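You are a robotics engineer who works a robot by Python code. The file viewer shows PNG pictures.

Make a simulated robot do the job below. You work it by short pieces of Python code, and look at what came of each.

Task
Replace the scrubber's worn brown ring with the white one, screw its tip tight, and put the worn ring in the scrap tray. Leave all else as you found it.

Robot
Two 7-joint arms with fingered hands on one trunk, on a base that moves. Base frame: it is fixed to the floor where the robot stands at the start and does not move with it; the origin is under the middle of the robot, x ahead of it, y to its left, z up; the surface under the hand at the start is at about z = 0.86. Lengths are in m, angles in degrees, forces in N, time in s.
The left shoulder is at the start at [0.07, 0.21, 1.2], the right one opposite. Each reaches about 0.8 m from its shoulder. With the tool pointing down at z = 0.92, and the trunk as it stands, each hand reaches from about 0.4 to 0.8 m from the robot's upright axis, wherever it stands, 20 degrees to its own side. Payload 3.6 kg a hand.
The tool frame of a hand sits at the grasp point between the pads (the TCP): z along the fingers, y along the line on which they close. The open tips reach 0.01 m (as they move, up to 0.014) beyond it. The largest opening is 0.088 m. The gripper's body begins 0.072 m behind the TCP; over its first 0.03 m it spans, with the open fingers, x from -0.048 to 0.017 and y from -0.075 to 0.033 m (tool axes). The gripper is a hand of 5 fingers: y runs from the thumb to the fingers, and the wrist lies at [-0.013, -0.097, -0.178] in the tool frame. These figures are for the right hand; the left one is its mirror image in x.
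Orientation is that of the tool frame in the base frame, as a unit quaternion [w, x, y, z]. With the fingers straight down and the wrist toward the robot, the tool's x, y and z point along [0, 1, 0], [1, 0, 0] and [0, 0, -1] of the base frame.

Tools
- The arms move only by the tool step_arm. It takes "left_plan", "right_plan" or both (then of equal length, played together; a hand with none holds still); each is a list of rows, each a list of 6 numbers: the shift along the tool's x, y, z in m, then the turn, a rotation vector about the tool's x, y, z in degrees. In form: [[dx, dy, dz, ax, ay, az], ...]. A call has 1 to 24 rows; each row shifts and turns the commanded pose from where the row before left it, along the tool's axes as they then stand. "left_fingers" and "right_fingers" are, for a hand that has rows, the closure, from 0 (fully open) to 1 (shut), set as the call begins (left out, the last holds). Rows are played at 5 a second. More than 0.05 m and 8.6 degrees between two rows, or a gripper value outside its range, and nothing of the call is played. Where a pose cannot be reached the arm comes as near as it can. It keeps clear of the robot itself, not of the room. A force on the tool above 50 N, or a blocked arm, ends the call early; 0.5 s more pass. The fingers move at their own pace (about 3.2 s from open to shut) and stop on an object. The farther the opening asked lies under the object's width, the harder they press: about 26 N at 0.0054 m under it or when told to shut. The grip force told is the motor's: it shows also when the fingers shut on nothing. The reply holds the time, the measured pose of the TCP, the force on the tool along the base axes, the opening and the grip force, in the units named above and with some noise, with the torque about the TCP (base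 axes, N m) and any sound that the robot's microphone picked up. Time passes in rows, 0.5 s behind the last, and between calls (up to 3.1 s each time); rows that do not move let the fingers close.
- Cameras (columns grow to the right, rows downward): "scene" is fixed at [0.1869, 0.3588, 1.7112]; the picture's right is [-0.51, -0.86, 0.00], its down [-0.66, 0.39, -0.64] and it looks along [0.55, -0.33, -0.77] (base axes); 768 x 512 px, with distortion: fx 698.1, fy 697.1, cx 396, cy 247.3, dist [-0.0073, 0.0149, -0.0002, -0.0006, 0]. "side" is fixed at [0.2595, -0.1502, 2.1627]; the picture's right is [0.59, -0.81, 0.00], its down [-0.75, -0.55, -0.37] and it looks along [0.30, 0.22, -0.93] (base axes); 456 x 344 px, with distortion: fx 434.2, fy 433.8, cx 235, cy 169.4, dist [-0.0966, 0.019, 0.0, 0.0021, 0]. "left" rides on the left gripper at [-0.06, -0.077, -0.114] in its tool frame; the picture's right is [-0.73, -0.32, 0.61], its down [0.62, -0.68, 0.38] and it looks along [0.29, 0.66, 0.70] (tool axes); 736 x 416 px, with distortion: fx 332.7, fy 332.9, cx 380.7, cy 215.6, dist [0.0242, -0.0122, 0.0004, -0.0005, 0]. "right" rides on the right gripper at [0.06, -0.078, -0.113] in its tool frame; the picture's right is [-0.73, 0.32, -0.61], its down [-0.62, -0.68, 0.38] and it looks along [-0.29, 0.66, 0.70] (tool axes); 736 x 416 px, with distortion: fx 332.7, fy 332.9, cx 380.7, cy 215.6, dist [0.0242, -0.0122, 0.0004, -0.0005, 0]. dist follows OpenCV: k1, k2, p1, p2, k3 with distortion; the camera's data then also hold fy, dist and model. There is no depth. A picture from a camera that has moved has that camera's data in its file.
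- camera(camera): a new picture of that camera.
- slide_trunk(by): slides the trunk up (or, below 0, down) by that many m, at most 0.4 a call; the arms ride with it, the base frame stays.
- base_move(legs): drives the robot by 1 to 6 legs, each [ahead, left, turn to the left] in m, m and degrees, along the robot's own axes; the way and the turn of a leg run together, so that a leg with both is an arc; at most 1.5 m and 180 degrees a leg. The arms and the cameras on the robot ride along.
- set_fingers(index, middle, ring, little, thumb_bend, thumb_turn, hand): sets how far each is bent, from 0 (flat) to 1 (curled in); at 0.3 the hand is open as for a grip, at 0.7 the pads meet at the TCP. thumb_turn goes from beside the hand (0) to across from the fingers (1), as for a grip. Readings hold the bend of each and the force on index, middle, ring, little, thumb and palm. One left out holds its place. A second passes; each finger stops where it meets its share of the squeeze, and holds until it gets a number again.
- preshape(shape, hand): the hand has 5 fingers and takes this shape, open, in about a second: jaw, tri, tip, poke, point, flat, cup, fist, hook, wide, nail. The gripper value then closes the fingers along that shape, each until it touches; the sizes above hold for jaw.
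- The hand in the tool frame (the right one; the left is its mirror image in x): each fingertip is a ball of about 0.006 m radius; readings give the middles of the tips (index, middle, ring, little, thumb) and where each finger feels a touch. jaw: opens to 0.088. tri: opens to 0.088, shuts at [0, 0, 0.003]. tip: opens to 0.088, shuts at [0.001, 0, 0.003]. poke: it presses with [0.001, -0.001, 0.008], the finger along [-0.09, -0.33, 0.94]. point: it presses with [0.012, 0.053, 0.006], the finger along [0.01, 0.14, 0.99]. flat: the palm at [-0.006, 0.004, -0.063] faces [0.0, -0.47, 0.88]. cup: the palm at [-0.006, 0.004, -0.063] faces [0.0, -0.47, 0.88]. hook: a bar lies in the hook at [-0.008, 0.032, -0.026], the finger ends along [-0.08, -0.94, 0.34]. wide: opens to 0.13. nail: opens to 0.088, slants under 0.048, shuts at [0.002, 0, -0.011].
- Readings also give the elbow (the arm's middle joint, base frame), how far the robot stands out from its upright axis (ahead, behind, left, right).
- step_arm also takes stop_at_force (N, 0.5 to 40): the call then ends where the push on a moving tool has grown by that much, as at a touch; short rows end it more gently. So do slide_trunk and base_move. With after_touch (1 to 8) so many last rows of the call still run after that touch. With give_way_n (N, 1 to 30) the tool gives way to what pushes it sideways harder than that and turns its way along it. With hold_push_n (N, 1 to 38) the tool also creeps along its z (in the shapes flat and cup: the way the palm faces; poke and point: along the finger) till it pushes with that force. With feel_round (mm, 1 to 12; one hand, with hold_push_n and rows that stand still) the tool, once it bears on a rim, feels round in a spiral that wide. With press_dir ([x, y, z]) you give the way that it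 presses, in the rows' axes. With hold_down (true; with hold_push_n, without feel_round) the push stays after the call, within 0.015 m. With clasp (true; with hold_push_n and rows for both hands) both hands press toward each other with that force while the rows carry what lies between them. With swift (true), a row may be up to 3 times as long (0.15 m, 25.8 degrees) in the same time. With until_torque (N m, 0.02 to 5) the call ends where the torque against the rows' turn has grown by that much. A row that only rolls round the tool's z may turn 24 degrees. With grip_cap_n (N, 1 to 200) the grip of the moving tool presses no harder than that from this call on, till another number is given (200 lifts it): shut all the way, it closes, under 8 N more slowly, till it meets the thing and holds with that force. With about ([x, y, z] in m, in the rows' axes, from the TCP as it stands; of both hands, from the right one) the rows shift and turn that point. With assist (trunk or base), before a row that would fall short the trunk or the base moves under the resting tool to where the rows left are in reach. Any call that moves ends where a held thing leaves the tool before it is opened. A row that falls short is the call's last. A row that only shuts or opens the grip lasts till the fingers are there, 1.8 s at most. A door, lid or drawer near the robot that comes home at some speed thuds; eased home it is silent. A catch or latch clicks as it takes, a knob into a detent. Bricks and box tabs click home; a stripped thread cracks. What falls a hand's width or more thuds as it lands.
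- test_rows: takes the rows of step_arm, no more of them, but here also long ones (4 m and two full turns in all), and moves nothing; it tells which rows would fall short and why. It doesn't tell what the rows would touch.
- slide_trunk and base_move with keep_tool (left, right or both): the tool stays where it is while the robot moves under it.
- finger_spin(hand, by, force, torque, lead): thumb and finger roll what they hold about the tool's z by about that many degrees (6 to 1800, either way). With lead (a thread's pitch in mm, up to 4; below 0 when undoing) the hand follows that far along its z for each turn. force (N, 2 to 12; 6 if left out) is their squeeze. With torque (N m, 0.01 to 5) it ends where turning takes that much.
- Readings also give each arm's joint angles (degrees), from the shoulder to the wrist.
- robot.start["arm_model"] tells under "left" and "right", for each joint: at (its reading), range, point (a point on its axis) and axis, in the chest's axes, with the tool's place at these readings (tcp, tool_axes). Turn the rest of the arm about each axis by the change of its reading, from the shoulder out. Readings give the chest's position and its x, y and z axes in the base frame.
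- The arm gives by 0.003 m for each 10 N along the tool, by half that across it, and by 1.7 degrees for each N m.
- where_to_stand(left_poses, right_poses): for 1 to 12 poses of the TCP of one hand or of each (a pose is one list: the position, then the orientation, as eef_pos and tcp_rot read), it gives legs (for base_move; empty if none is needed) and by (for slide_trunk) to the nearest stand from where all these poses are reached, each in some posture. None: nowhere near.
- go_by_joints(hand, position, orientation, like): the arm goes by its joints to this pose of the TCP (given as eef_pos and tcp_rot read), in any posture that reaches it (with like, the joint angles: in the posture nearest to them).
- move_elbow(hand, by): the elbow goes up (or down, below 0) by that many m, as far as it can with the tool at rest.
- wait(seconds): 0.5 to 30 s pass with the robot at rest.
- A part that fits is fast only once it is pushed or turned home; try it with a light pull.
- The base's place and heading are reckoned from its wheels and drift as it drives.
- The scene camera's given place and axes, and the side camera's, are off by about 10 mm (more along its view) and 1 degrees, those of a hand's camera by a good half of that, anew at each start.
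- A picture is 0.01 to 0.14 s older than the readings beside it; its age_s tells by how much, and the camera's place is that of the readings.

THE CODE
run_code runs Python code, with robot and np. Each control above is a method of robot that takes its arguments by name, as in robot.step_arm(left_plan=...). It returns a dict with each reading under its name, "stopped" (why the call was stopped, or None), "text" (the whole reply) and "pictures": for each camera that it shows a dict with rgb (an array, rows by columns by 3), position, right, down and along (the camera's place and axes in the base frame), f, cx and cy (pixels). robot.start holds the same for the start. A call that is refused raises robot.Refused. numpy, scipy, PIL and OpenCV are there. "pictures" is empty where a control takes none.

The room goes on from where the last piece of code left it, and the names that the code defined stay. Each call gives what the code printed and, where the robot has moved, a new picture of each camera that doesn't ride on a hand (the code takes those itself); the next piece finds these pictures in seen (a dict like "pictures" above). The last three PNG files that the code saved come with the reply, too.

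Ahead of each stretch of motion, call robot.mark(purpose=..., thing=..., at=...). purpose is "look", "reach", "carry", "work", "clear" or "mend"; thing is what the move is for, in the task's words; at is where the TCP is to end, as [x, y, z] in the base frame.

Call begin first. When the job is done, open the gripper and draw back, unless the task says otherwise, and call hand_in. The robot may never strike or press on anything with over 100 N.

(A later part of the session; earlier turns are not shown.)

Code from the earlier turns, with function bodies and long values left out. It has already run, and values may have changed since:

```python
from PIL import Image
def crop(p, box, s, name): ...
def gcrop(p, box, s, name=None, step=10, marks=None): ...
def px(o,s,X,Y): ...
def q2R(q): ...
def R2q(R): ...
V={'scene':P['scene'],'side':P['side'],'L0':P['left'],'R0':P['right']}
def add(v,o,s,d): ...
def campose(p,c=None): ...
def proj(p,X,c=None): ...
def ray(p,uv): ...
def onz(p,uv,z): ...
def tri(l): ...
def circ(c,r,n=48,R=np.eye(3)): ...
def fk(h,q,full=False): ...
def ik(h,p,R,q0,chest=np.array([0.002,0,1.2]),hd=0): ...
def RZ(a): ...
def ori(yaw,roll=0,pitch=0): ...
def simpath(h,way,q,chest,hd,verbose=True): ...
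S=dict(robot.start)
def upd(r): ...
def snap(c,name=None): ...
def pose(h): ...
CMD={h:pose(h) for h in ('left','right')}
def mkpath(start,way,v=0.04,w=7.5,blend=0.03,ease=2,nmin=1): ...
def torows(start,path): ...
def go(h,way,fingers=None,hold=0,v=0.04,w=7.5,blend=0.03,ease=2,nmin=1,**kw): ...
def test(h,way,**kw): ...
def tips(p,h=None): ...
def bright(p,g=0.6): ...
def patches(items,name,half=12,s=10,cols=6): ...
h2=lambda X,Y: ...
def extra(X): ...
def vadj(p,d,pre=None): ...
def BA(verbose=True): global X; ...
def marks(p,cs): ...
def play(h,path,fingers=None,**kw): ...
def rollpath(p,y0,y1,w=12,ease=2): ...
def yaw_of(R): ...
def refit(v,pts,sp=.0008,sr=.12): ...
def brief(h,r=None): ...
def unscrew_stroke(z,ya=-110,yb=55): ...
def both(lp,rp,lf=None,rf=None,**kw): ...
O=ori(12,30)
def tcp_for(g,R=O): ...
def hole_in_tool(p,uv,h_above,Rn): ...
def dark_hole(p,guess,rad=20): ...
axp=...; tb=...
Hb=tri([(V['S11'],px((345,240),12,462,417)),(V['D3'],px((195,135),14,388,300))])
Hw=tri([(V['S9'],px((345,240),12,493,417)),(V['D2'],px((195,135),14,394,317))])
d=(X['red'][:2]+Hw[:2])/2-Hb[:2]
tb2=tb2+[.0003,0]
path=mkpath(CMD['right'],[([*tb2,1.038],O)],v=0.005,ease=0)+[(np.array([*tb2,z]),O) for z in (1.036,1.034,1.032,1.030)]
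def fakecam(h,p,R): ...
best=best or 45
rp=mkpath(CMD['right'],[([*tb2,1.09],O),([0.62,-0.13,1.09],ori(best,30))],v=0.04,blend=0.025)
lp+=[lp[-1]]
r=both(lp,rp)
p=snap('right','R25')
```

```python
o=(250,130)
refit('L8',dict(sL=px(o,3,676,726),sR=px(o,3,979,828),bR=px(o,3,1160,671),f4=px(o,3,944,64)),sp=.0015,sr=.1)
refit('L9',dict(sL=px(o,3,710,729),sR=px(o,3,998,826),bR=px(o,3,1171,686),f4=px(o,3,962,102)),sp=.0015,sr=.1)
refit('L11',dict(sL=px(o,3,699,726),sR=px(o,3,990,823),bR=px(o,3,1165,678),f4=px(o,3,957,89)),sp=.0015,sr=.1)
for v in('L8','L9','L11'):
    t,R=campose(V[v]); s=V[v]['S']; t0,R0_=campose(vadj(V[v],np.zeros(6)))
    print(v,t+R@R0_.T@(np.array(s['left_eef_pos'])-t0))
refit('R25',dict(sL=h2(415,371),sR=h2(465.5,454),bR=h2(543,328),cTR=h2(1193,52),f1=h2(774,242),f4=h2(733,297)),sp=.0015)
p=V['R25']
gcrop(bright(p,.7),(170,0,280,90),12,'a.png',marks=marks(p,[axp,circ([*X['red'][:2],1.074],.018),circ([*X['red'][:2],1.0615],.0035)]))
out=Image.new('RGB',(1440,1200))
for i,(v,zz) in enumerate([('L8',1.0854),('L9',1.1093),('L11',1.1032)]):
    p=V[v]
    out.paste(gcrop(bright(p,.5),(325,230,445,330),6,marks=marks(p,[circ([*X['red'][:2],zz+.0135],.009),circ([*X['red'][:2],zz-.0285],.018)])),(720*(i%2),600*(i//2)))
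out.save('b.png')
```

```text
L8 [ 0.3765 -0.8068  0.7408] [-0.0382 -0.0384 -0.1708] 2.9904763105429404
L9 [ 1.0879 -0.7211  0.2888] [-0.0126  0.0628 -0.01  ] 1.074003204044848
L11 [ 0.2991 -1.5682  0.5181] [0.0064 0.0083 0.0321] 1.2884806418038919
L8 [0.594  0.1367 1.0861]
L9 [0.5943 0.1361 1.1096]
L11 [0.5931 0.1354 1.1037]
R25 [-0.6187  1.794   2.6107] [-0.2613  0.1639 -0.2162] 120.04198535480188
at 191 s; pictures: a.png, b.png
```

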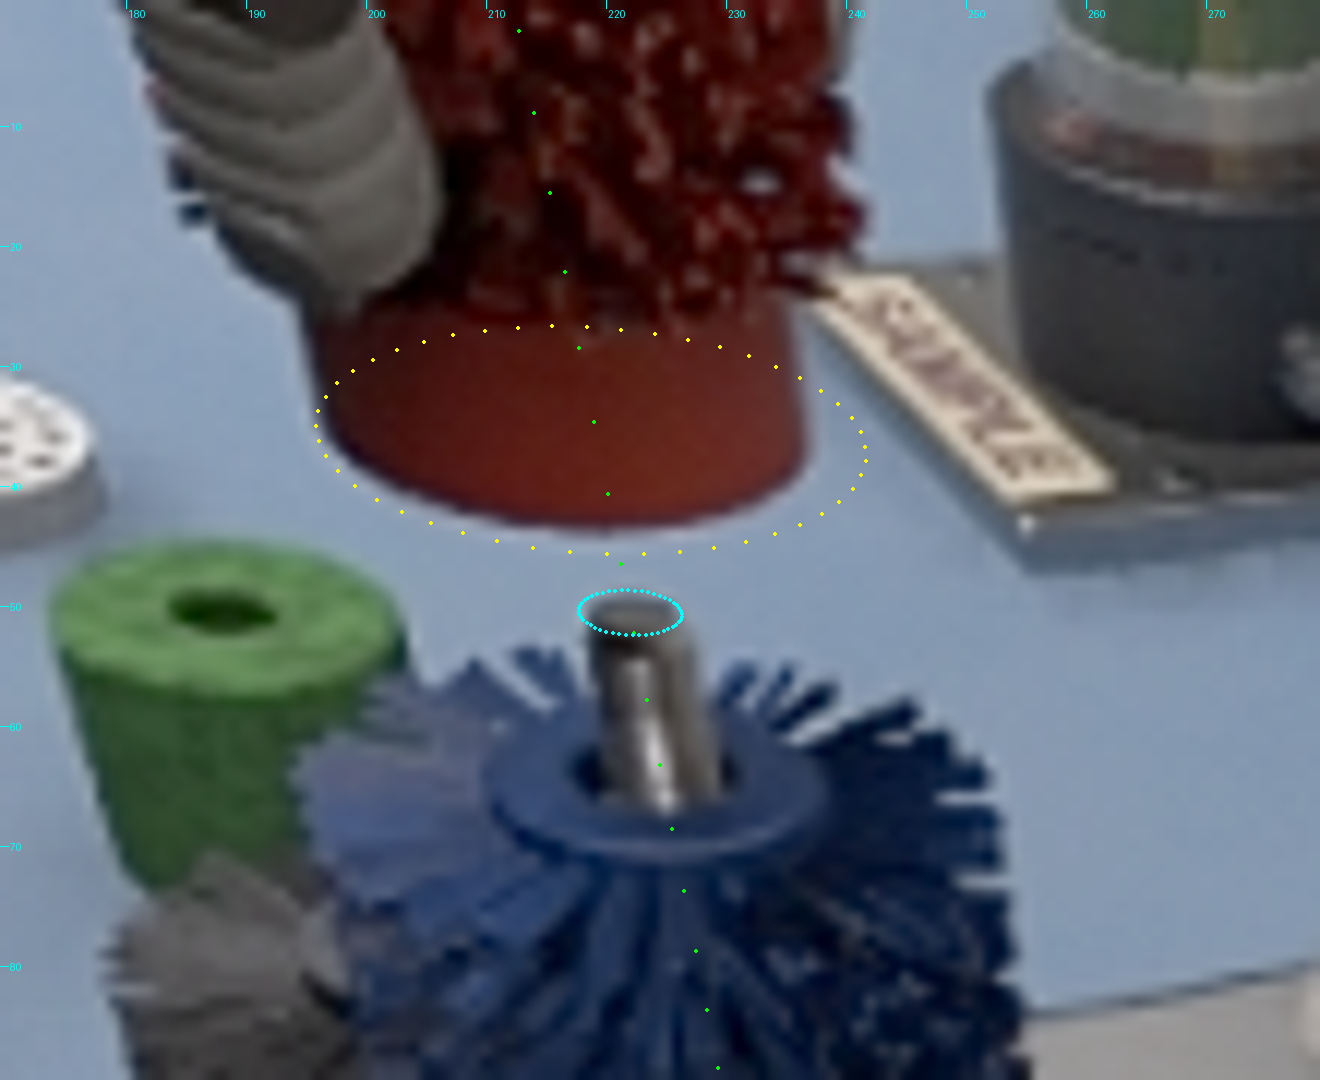

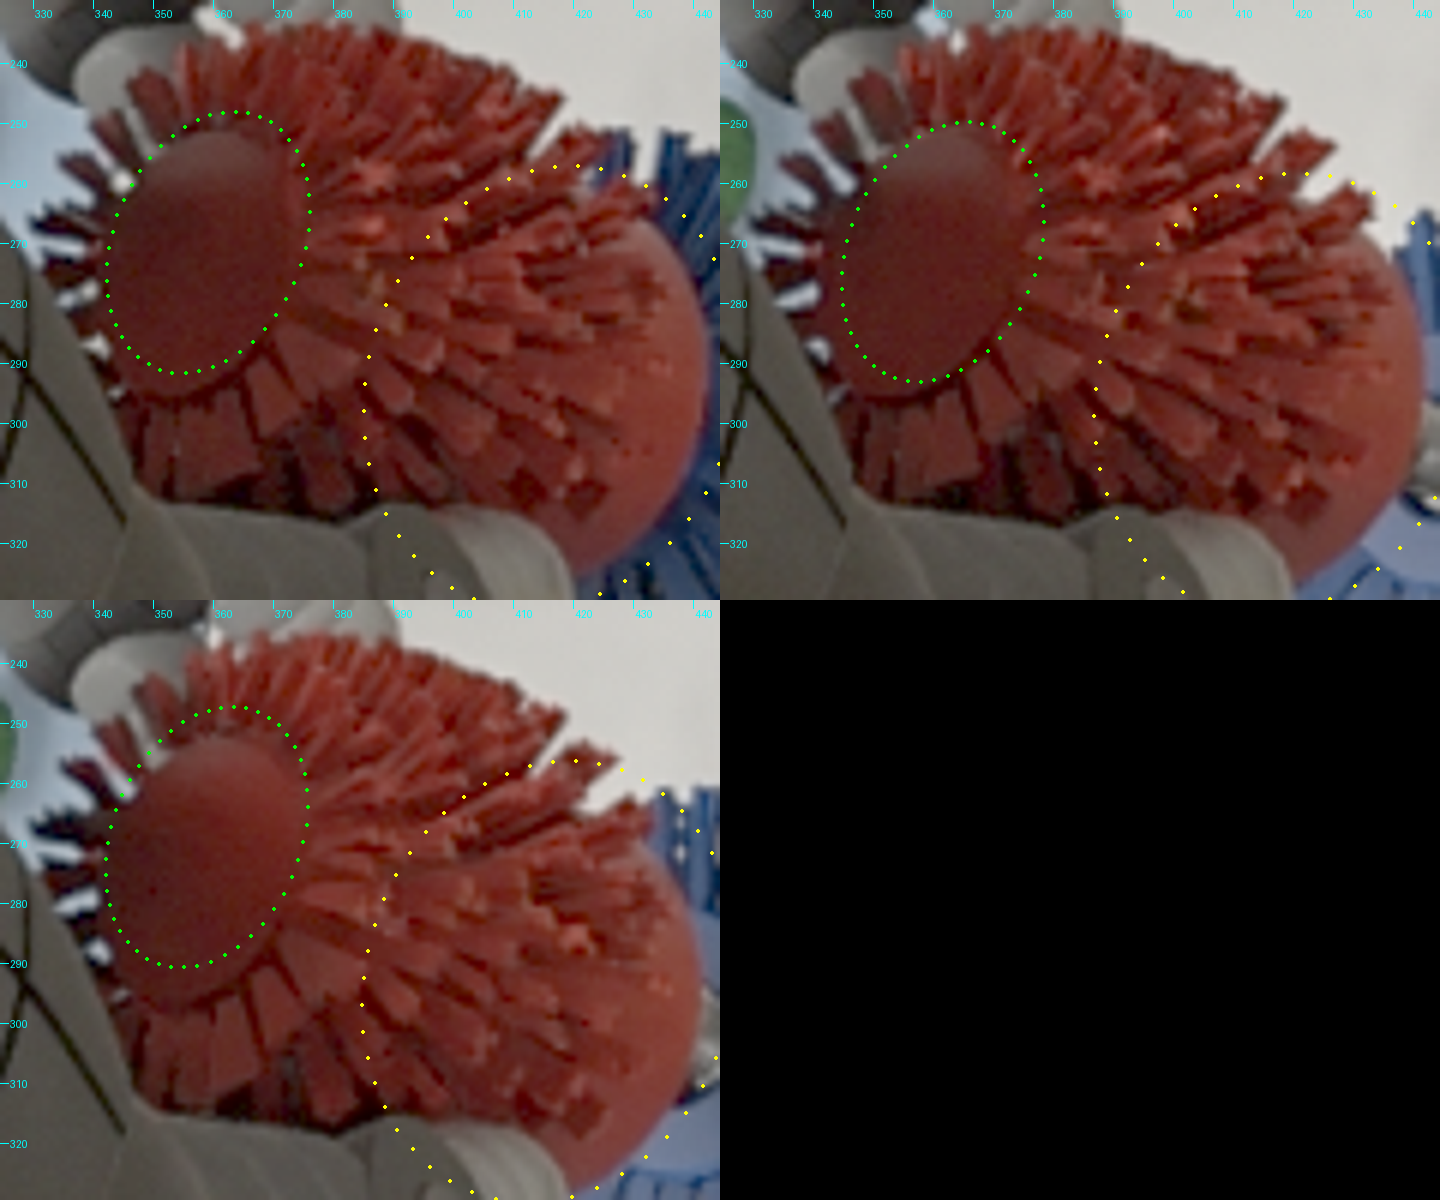

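```python
tt=np.array([0.594+.0022,0.1383+.0013])
path=[(np.array([*tt,z]),ori(55)) for z in (1.100,1.097,1.094,1.092,1.090,1.088,1.086,1.0845,1.083,1.0815,1.080)]
r=play('left',path,stop_at_force=3)
CMD['left']=(np.array([*tt,S['left_eef_pos'][2] if r['stopped'] else 1.080]),ori(55))
p=snap('left','L12'); gcrop(bright(p),(250,130,736,416),3,'left.png',step=20,marks=marks(p,[np.array(list(X.values()))]))
p=snap('right','R26'); gcrop(bright(p,.7),(170,0,280,90),12,'a.png',marks=marks(V['R25'],[axp,circ([*X['red'][:2],1.055],.016)]))
```

```text
left t 194.3 pos [0.5954 0.1394 1.0834] err [-0.8 -0.2  3.4] [ 0.   0.  -0.2] F [-1.2, 0.7, 0.3] T [0.02, -0.01, -0.03] w 0.0301 grip 18.2 [8.1, 10.0, 0.0, 0.0, 17.8, 0.0] stopped stopped in row 11 (left hand): the force on the tool changed by as much as was asked; the commanded pose now lies on the row's line, as far along as the tool got
   > left_touch: [[-0.0061, 0.0175, 0.0043], [0.0071, 0.0182, 0.0049], -, -, [0.0003, -0.0219, 0.0019]]
   > stopped in row 11 (left hand): the force on the tool changed by as much as was asked; the commanded pose now lies on the row's line, as far along as the tool got
at 194 s; pictures: scene, side, left.png, a.png
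```

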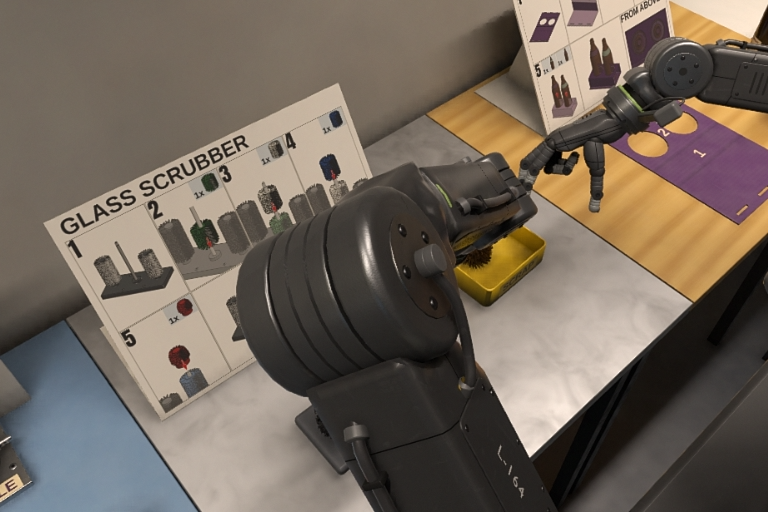

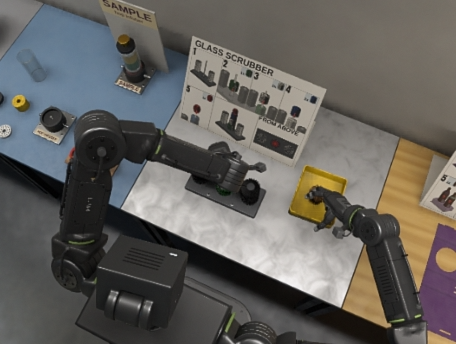

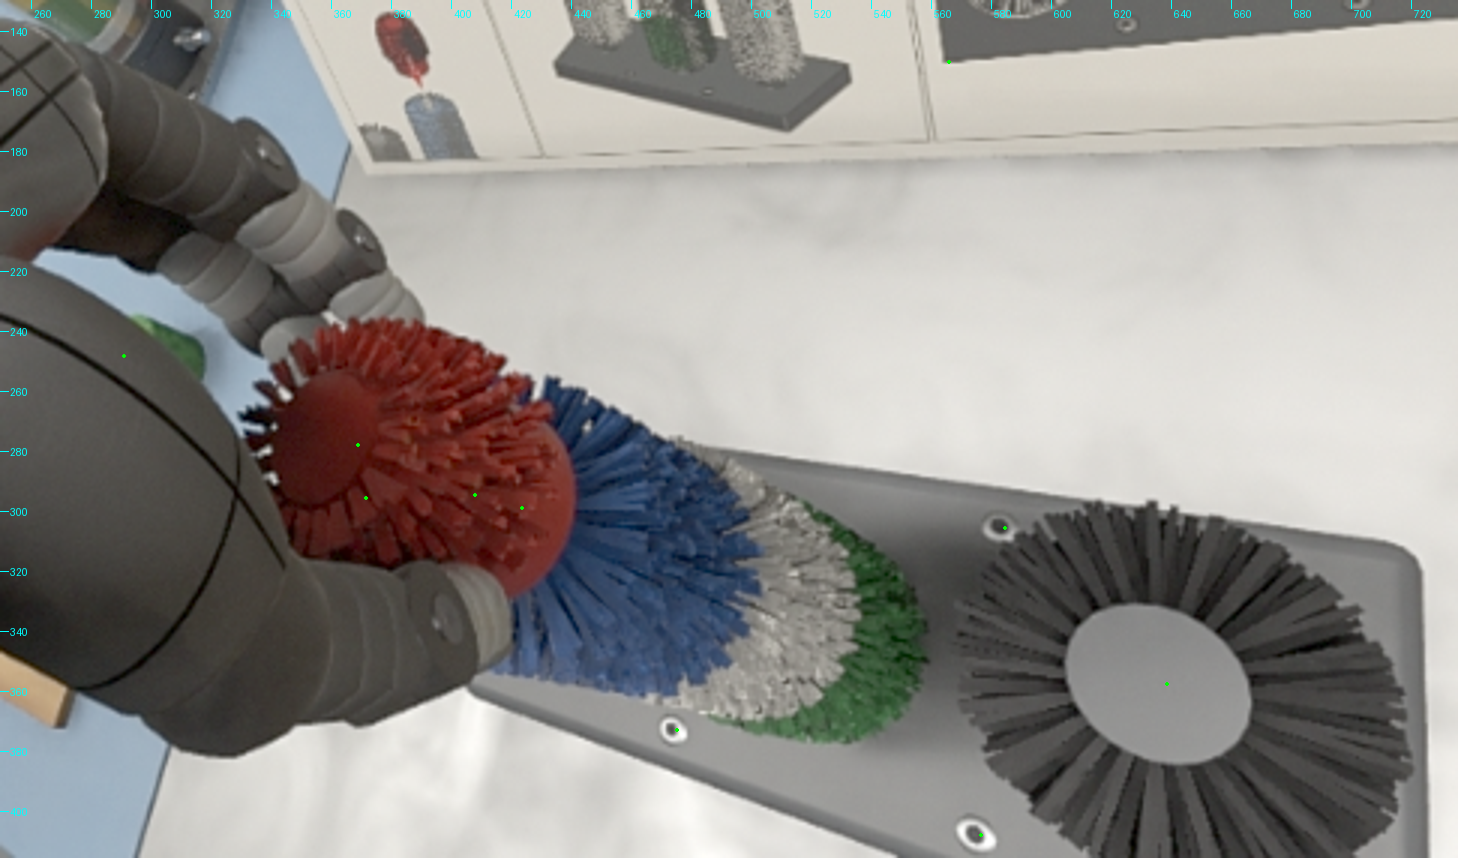

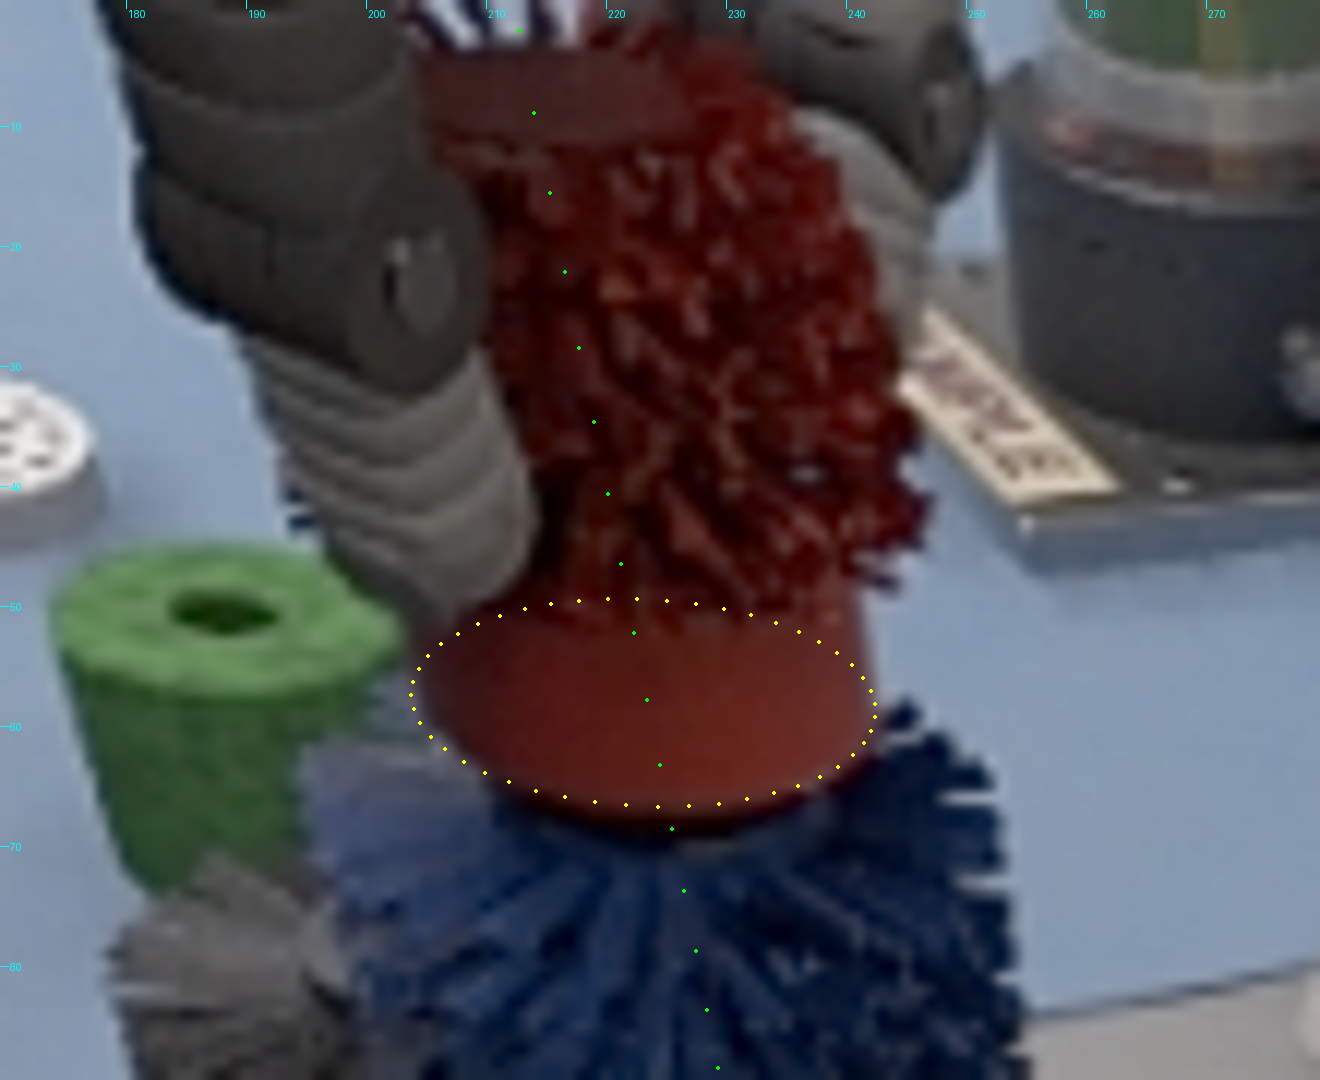

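```python
robot.mark(purpose="work", thing="scrubber's tip", at=[0.594,0.138,1.078])
ax=np.array([0.5944,0.1385]); off=np.r_[tt-ax,0]
wt=np.array([.3,.6]+[1]*18+[.7,.4]); ss=np.cumsum(wt)/wt.sum()
path=[(np.r_[ax,1.0823-0.0006*s]+RZ(-165*s)@off,ori(55-165*s)) for s in ss]
path+=[path[-1]]*2
r=play('left',path,until_torque=0.3)
down=55-yaw_of(pose('left')[1]); print(down)
p=snap('left','L13'); gcrop(bright(p),(250,130,736,416),3,'left.png',step=20,marks=marks(p,[np.array(list(X.values()))]))
p=snap('right','R27'); gcrop(bright(p,.7),(170,0,280,90),12,'a.png',marks=marks(V['R25'],[axp,circ([*X['red'][:2],1.055],.016)]))
```

```text
left t 199.1 pos [0.5922 0.1356 1.0822] err [-0.7 -1.4  0.5] [ 0.1 -0.   0.2] F [-1.6, 1.3, 0.5] T [-0.01, 0.02, 0.02] w 0.0291 grip 17.8 [8.6, 8.4, 0.0, 0.1, 17.2, 0.0] stopped None
   > left_mean force: [-1.44, 1.56, 1.67]
   > left_touch: [[-0.0078, 0.0181, 0.0038], [0.0063, 0.0172, 0.0038], -, -, [-0.0012, -0.0218, 0.0027]]
164.81017782457695
at 199 s; pictures: scene, side, left.png, a.png
```

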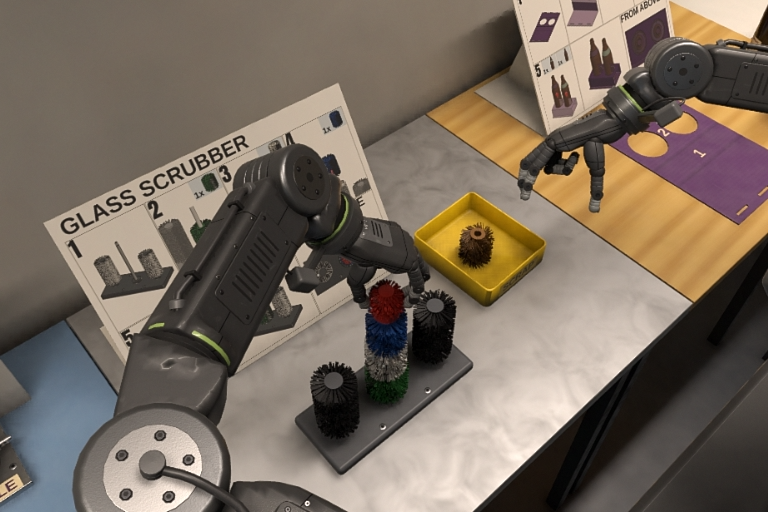

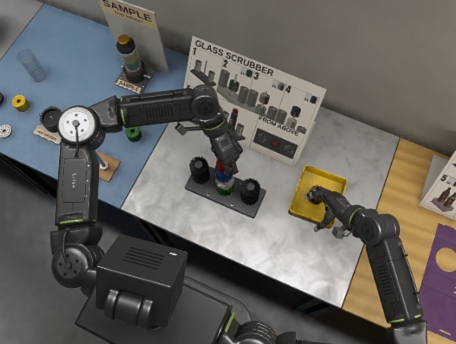

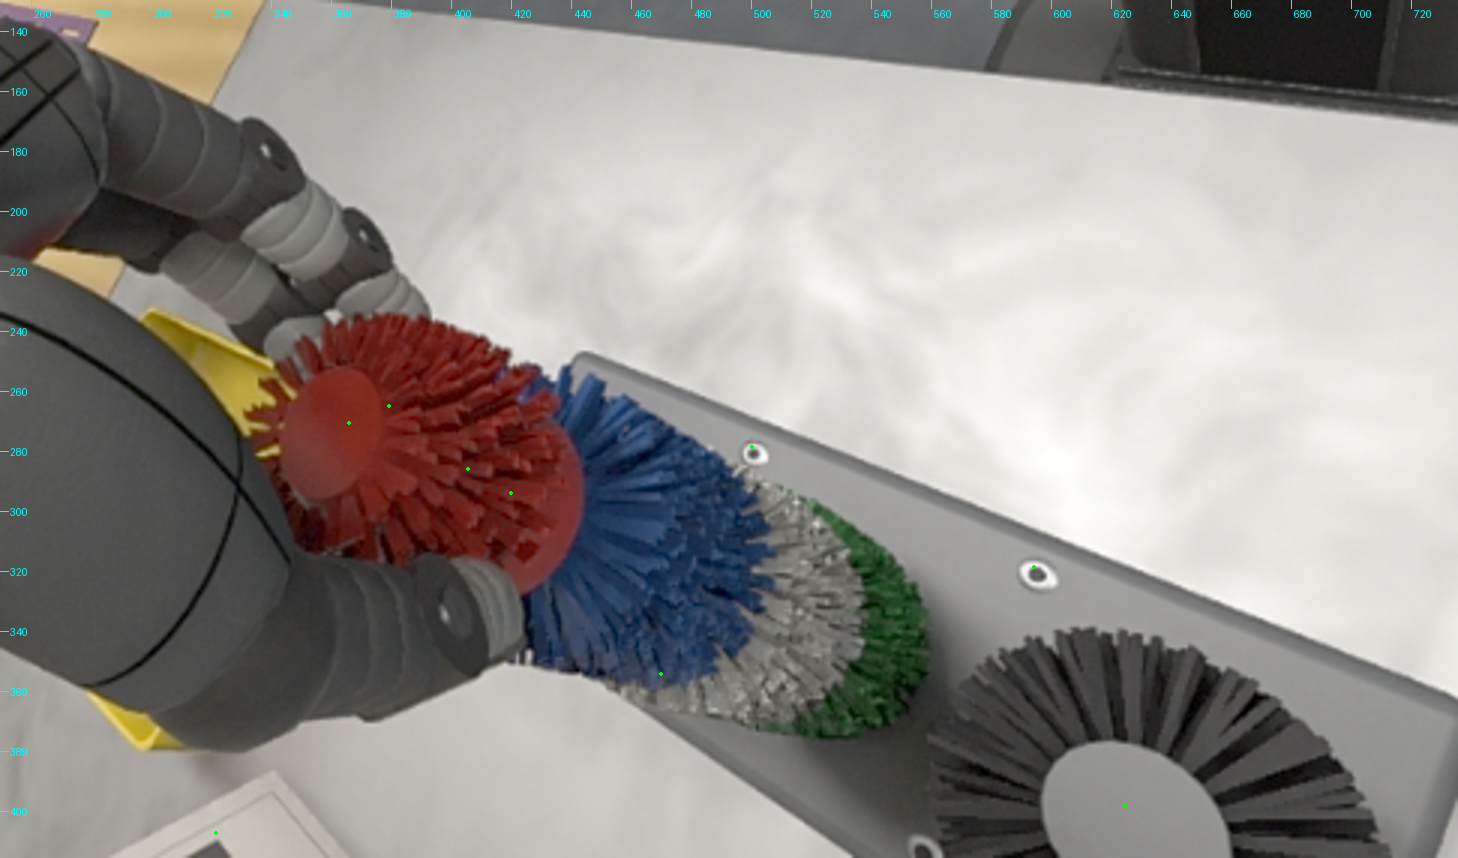

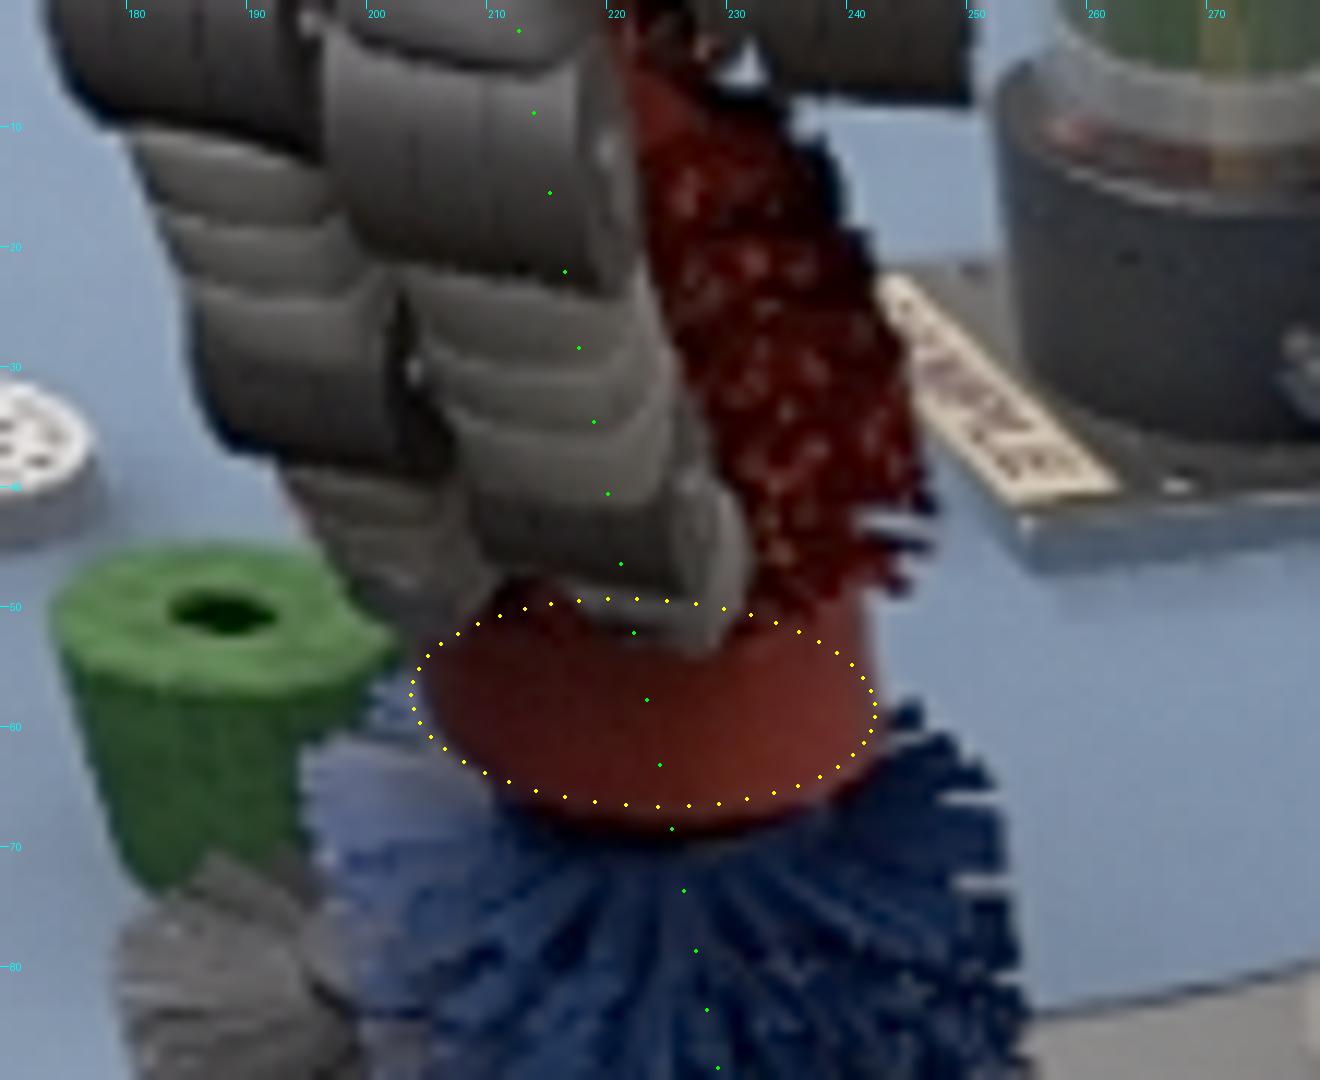

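```python
def collar_y(p):
    im=p['rgb'].astype(float)[58:82,221:230].mean(1); d=im[:,0]-im[:,2]; rr=im[:,0]
    top=np.median(rr[2:6]); i=6
    th=0.6*top
    while i<len(rr) and rr[i]>th: i+=1
    if i>=len(rr): return np.nan
    return 58+i-1+(rr[i-1]-th)/(rr[i-1]-rr[i])
print(collar_y(V['R26']),collar_y(V['R27']))
def regrip(z,ya=55,cap=18,rows=1):
    y=yaw_of(CMD['left'][1]); p=np.array([*ax,z])
    play('left',[CMD['left'],(p,ori(y))]+rollpath(p,y,ya,w=22),fingers=0.44)
    play('left',[CMD['left']]*rows,fingers=1.0,grip_cap_n=cap)
def screw_stroke(z,ya=55,yb=-110,w=17,tq=0.2):
    regrip(z,ya)
    p=np.array([*ax,z-0.0008]); path=[(p,ori(ya))]+rollpath(p,ya,yb,w=w)
    return play('left',path,until_torque=tq)
ax=np.array([0.5942,0.1386]); z=1.082
for i in range(3):
    r=screw_stroke(z); z-=0.00057; down+=55-yaw_of(pose('left')[1])
    p=snap('right'); print('DOWN',down,collar_y(p))
    f=r['left_wrist_force']
    if r['stopped'] or np.linalg.norm(f)>10: break
gcrop(bright(p,.7),(170,0,280,90),12,'a.png',marks=marks(V['R25'],[axp,circ([*X['red'][:2],1.055],.016)]))
```

```text
66.96492146596859 67.69421052631579
left t 203.0 pos [0.594  0.1369 1.0804] err [-0.2 -1.7 -1.6] [-0.1  0.1  0.1] F [0.3, -0.3, -0.9] T [0.0, 0.03, -0.01] w 0.0504 grip 0.1 [0.0, 0.1, 0.0, 0.0, 0.0, 0.1] stopped None
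left t 204.6 pos [0.5944 0.1371 1.0806] err [ 0.2 -1.5 -1.4] [-0.1  0.1  0.1] F [0.7, 1.2, -0.1] T [0.01, -0.03, 0.04] w 0.0326 grip 13.0 [6.1, 6.7, 0.1, 0.1, 11.9, 0.1] stopped None
   > left_mean force: [0.47, 0.28, 0.16]
   > left_touch: [[-0.0065, 0.0186, 0.004], [0.007, 0.0187, 0.0046], -, -, [-0.0003, -0.0204, 0.0031]]
left t 207.8 pos [0.5939 0.1391 1.0814] err [-0.3  0.5  0.2] [-0.3 -0.3  0.1] F [-7.2, -1.0, 0.5] T [0.03, 0.01, 0.04] w 0.0307 grip 18.2 [9.4, 9.4, 0.1, 0.0, 17.1, 0.0] stopped None
   > left_touch: [[-0.0069, 0.0183, 0.0041], [0.0071, 0.02, 0.0045], -, -, [-0.0009, -0.0201, 0.0041]]
DOWN 329.73375971257275 68.65102040816326
left t 212.0 pos [0.5954 0.1379 1.0814] err [ 1.2 -0.7 -0. ] [ 0.2 -0.1  0.2] F [-0.1, -0.2, -0.4] T [-0.02, 0.02, 0.03] w 0.0502 grip 0.0 [0.0, 0.1, 0.0, 0.0, 0.0, 0.0] stopped None
left t 213.7 pos [0.5955 0.1383 1.081 ] err [ 1.3 -0.3 -0.4] [0.4 0.  0.2] F [0.3, 1.4, 0.0] T [-0.04, 0.02, -0.02] w 0.0337 grip 12.6 [5.8, 6.4, 0.0, 0.0, 11.1, 0.0] stopped None
   > left_mean force: [0.2, 0.26, -0.12]
   > left_touch: [[-0.0062, 0.0179, 0.0042], [0.0056, 0.0203, 0.0042], -, -, [-0.0013, -0.0208, 0.0032]]
left t 216.9 pos [0.5936 0.1375 1.0799] err [-0.6 -1.1 -0.7] [ 0.1 -0.4 -0. ] F [-5.8, 0.8, 0.0] T [-0.03, 0.0, 0.01] w 0.0311 grip 17.9 [8.7, 8.9, 0.0, 0.1, 15.6, 0.0] stopped None
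   > left_touch: [[-0.0069, 0.0194, 0.0027], [0.005, 0.0205, 0.0025], -, -, [-0.0027, -0.0215, 0.0038]]
DOWN 494.769148895262 69.121768707483
left t 221.2 pos [0.5954 0.1367 1.0805] err [ 1.2 -1.9 -0.4] [-0.1 -0.2  0.1] F [0.1, 0.2, -0.3] T [0.02, 0.01, 0.01] w 0.0489 grip 0.0 [0.0, 0.1, 0.1, 0.0, 0.0, 0.0] stopped None
left t 222.9 pos [0.5957 0.1365 1.0805] err [ 1.5 -2.1 -0.4] [ 0.1 -0.1 -0. ] F [-0.3, -0.3, 0.4] T [0.04, 0.0, 0.0] w 0.0322 grip 12.8 [6.1, 7.2, 0.0, 0.0, 12.3, 0.0] stopped None
   > left_mean force: [0.39, 0.04, -0.1]
   > left_touch: [[-0.0059, 0.0182, 0.0044], [0.0076, 0.0193, 0.0038], -, -, [-0.0002, -0.0202, 0.0024]]
left t 226.1 pos [0.5919 0.138  1.0798] err [-2.3 -0.6 -0.3] [-0.2 -0.2 -0. ] F [-5.0, 0.6, 1.0] T [0.0, -0.02, 0.01] w 0.0303 grip 18.0 [8.9, 9.3, 0.0, 0.1, 17.3, 0.1] stopped None
   > left_touch: [[-0.0065, 0.0182, 0.0047], [0.0063, 0.0188, 0.0033], -, -, [-0.0014, -0.0214, 0.003]]
DOWN 659.8051741874767 69.77175925925926
at 226 s; pictures: scene, side, a.png
```

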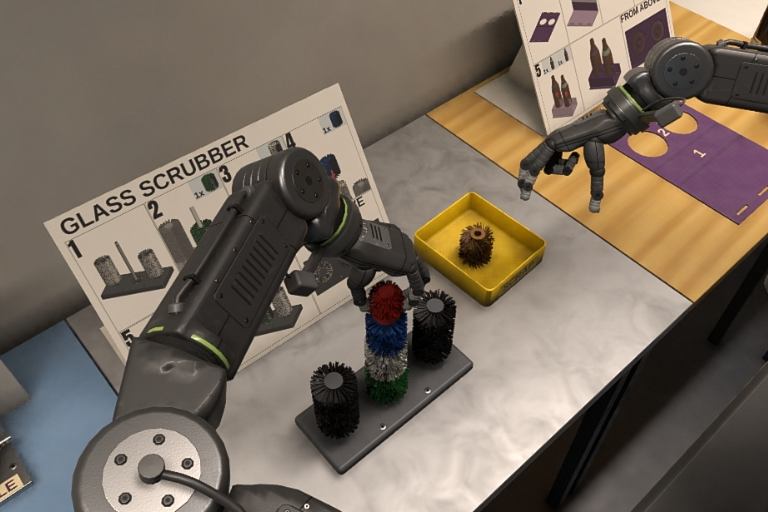

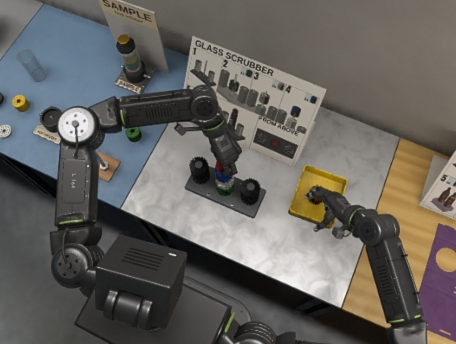

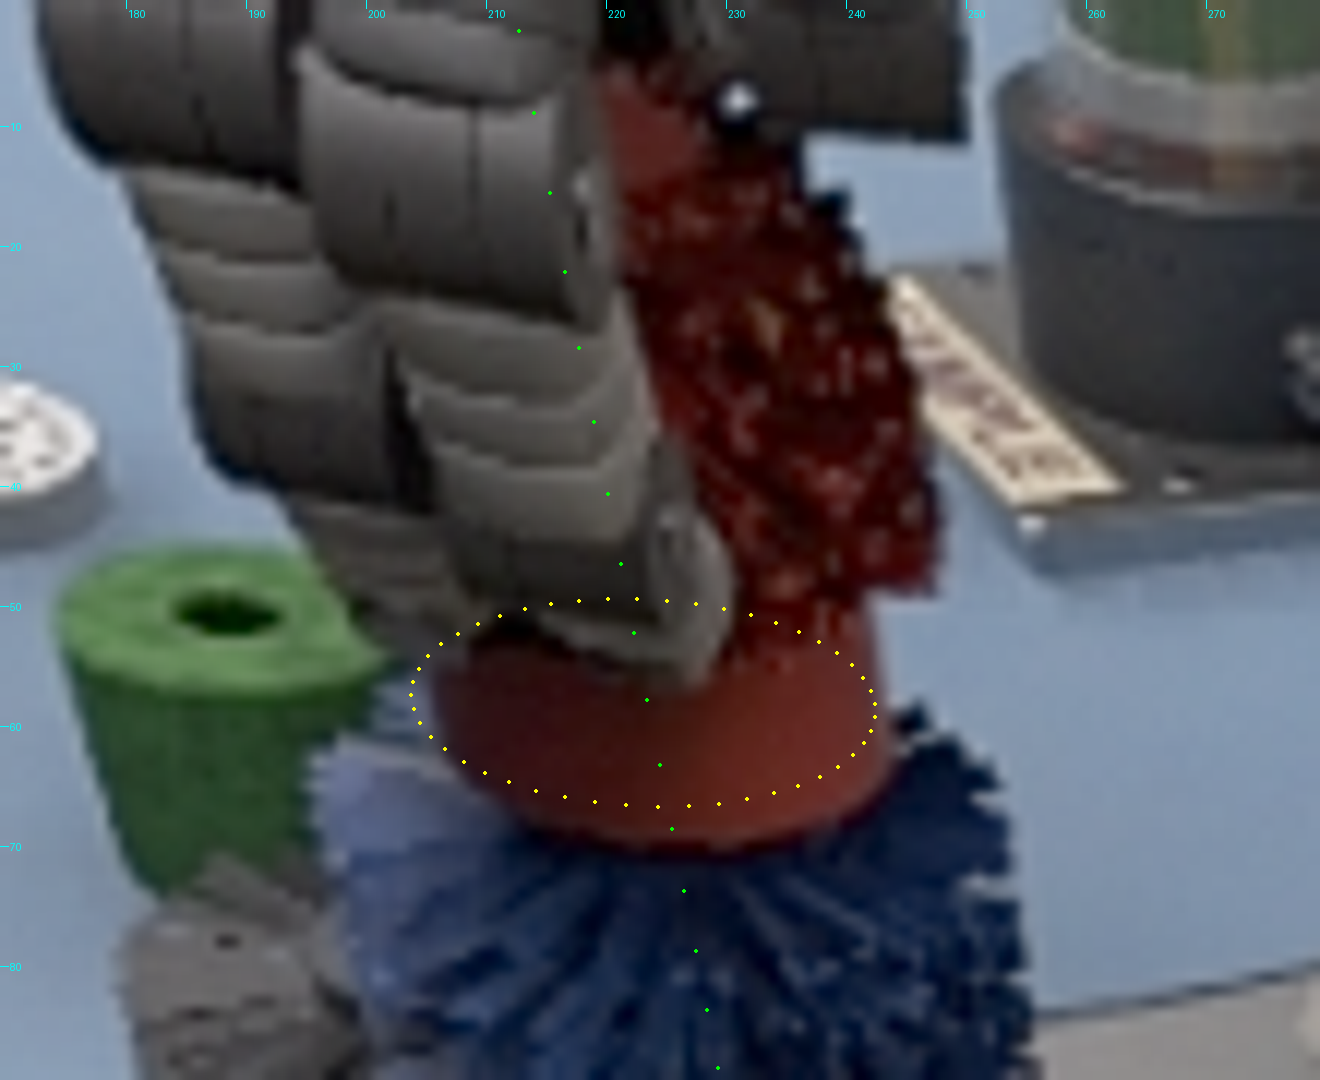

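```python
ax=np.array([0.5934,0.1386])
for i in range(3):
    r=screw_stroke(z); z-=0.00057; down+=55-yaw_of(pose('left')[1])
    p=snap('right'); print('DOWN',down,collar_y(p))
    f=r['left_wrist_force']
    if r['stopped'] or np.linalg.norm(f)>10: break
gcrop(bright(p,.7),(170,0,280,90),12,'a.png',marks=marks(V['R25'],[axp,circ([*X['red'][:2],1.055],.016)]))
```

```text
left t 230.4 pos [0.5932 0.1369 1.0812] err [-0.2 -1.7  0.9] [-0.1 -0.2  0.2] F [-0.5, 0.2, 0.3] T [-0.02, 0.01, 0.01] w 0.0496 grip 0.0 [0.0, 0.0, 0.0, 0.0, 0.0, 0.0] stopped None
left t 232.0 pos [0.5932 0.1371 1.0812] err [-0.2 -1.5  0.9] [ 0.1 -0.1  0.2] F [1.0, 1.5, 0.2] T [0.04, 0.01, 0.0] w 0.0311 grip 17.7 [8.6, 9.0, 0.0, 0.0, 16.1, 0.0] stopped None
   > left_mean force: [-0.17, 0.71, 0.1]
   > left_touch: [[-0.0069, 0.0204, 0.0043], [0.0064, 0.0188, 0.004], -, -, [0.0001, -0.02, 0.0031]]
left t 235.2 pos [0.5936 0.1371 1.0807] err [ 0.2 -1.5  1.2] [-0.  -0.1  0.1] F [-0.1, -1.6, -0.1] T [0.0, 0.01, 0.05] w 0.031 grip 18.1 [9.2, 9.2, 0.0, 0.0, 16.3, 0.0] stopped None
   > left_touch: [[-0.0073, 0.0201, 0.0042], [0.006, 0.0188, 0.0031], -, -, [-0.0015, -0.02, 0.0027]]
DOWN 824.7281878633283 69.92948717948718
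left t 239.1 pos [0.594  0.136  1.0783] err [ 0.6 -2.6 -1.4] [ 0.1 -0.   0.2] F [-0.2, -0.4, -0.1] T [0.03, -0.03, 0.01] w 0.0494 grip 0.0 [0.0, 0.1, 0.0, 0.1, 0.1, 0.1] stopped None
left t 240.7 pos [0.5942 0.1364 1.0779] err [ 0.8 -2.2 -1.8] [0.1 0.1 0.2] F [1.7, 2.2, 1.1] T [0.04, 0.0, 0.04] w 0.0333 grip 13.1 [5.5, 7.0, 0.0, 0.1, 10.7, 0.1] stopped None
   > left_mean force: [0.65, 0.87, 0.07]
   > left_touch: [[-0.0056, 0.0186, 0.0044], [0.0072, 0.0192, 0.0044], -, -, [-0.0007, -0.0208, 0.0035]]
left t 243.9 pos [0.5928 0.1371 1.0781] err [-0.6 -1.5 -0.8] [-0.2 -0.2  0.1] F [-2.1, -0.3, -0.6] T [-0.04, -0.02, 0.01] w 0.0309 grip 16.2 [8.2, 9.6, 0.0, 0.0, 16.9, 0.0] stopped None
   > left_touch: [[-0.0068, 0.0185, 0.0025], [0.0059, 0.0188, 0.0035], -, -, [-0.0004, -0.0211, 0.0034]]
DOWN 989.6513779301926 70.96666666666667
left t 247.9 pos [0.5938 0.1369 1.0791] err [ 0.4 -1.7 -0.1] [0.  0.1 0.2] F [0.1, 1.0, -0.2] T [0.0, 0.04, 0.03] w 0.0494 grip 0.0 [0.0, 0.0, 0.0, 0.1, 0.0, 0.0] stopped None
left t 249.6 pos [0.5942 0.1368 1.0788] err [ 0.8 -1.8 -0.4] [-0.1  0.   0.2] F [0.5, -0.4, 0.5] T [-0.02, 0.0, -0.01] w 0.0322 grip 17.5 [8.5, 8.2, 0.0, 0.0, 16.9, 0.0] stopped None
   > left_mean force: [0.48, 0.33, -0.14]
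   > left_touch: [[-0.0058, 0.0206, 0.0031], [0.0068, 0.0212, 0.0032], -, -, [0.0005, -0.0186, 0.0028]]
left t 252.8 pos [0.5922 0.1382 1.0777] err [-1.2 -0.4 -0.7] [ 0.2 -0.2  0.2] F [-1.3, 2.0, 1.6] T [0.0, -0.01, 0.04] w 0.0312 grip 18.2 [8.4, 8.2, 0.0, 0.1, 17.4, 0.0] stopped None
   > left_touch: [[-0.0054, 0.0194, 0.0036], [0.0066, 0.0205, 0.0022], -, -, [-0.0012, -0.0204, 0.0026]]
DOWN 1154.4613789357218 71.69811320754717
at 253 s; pictures: scene, side, a.png
```

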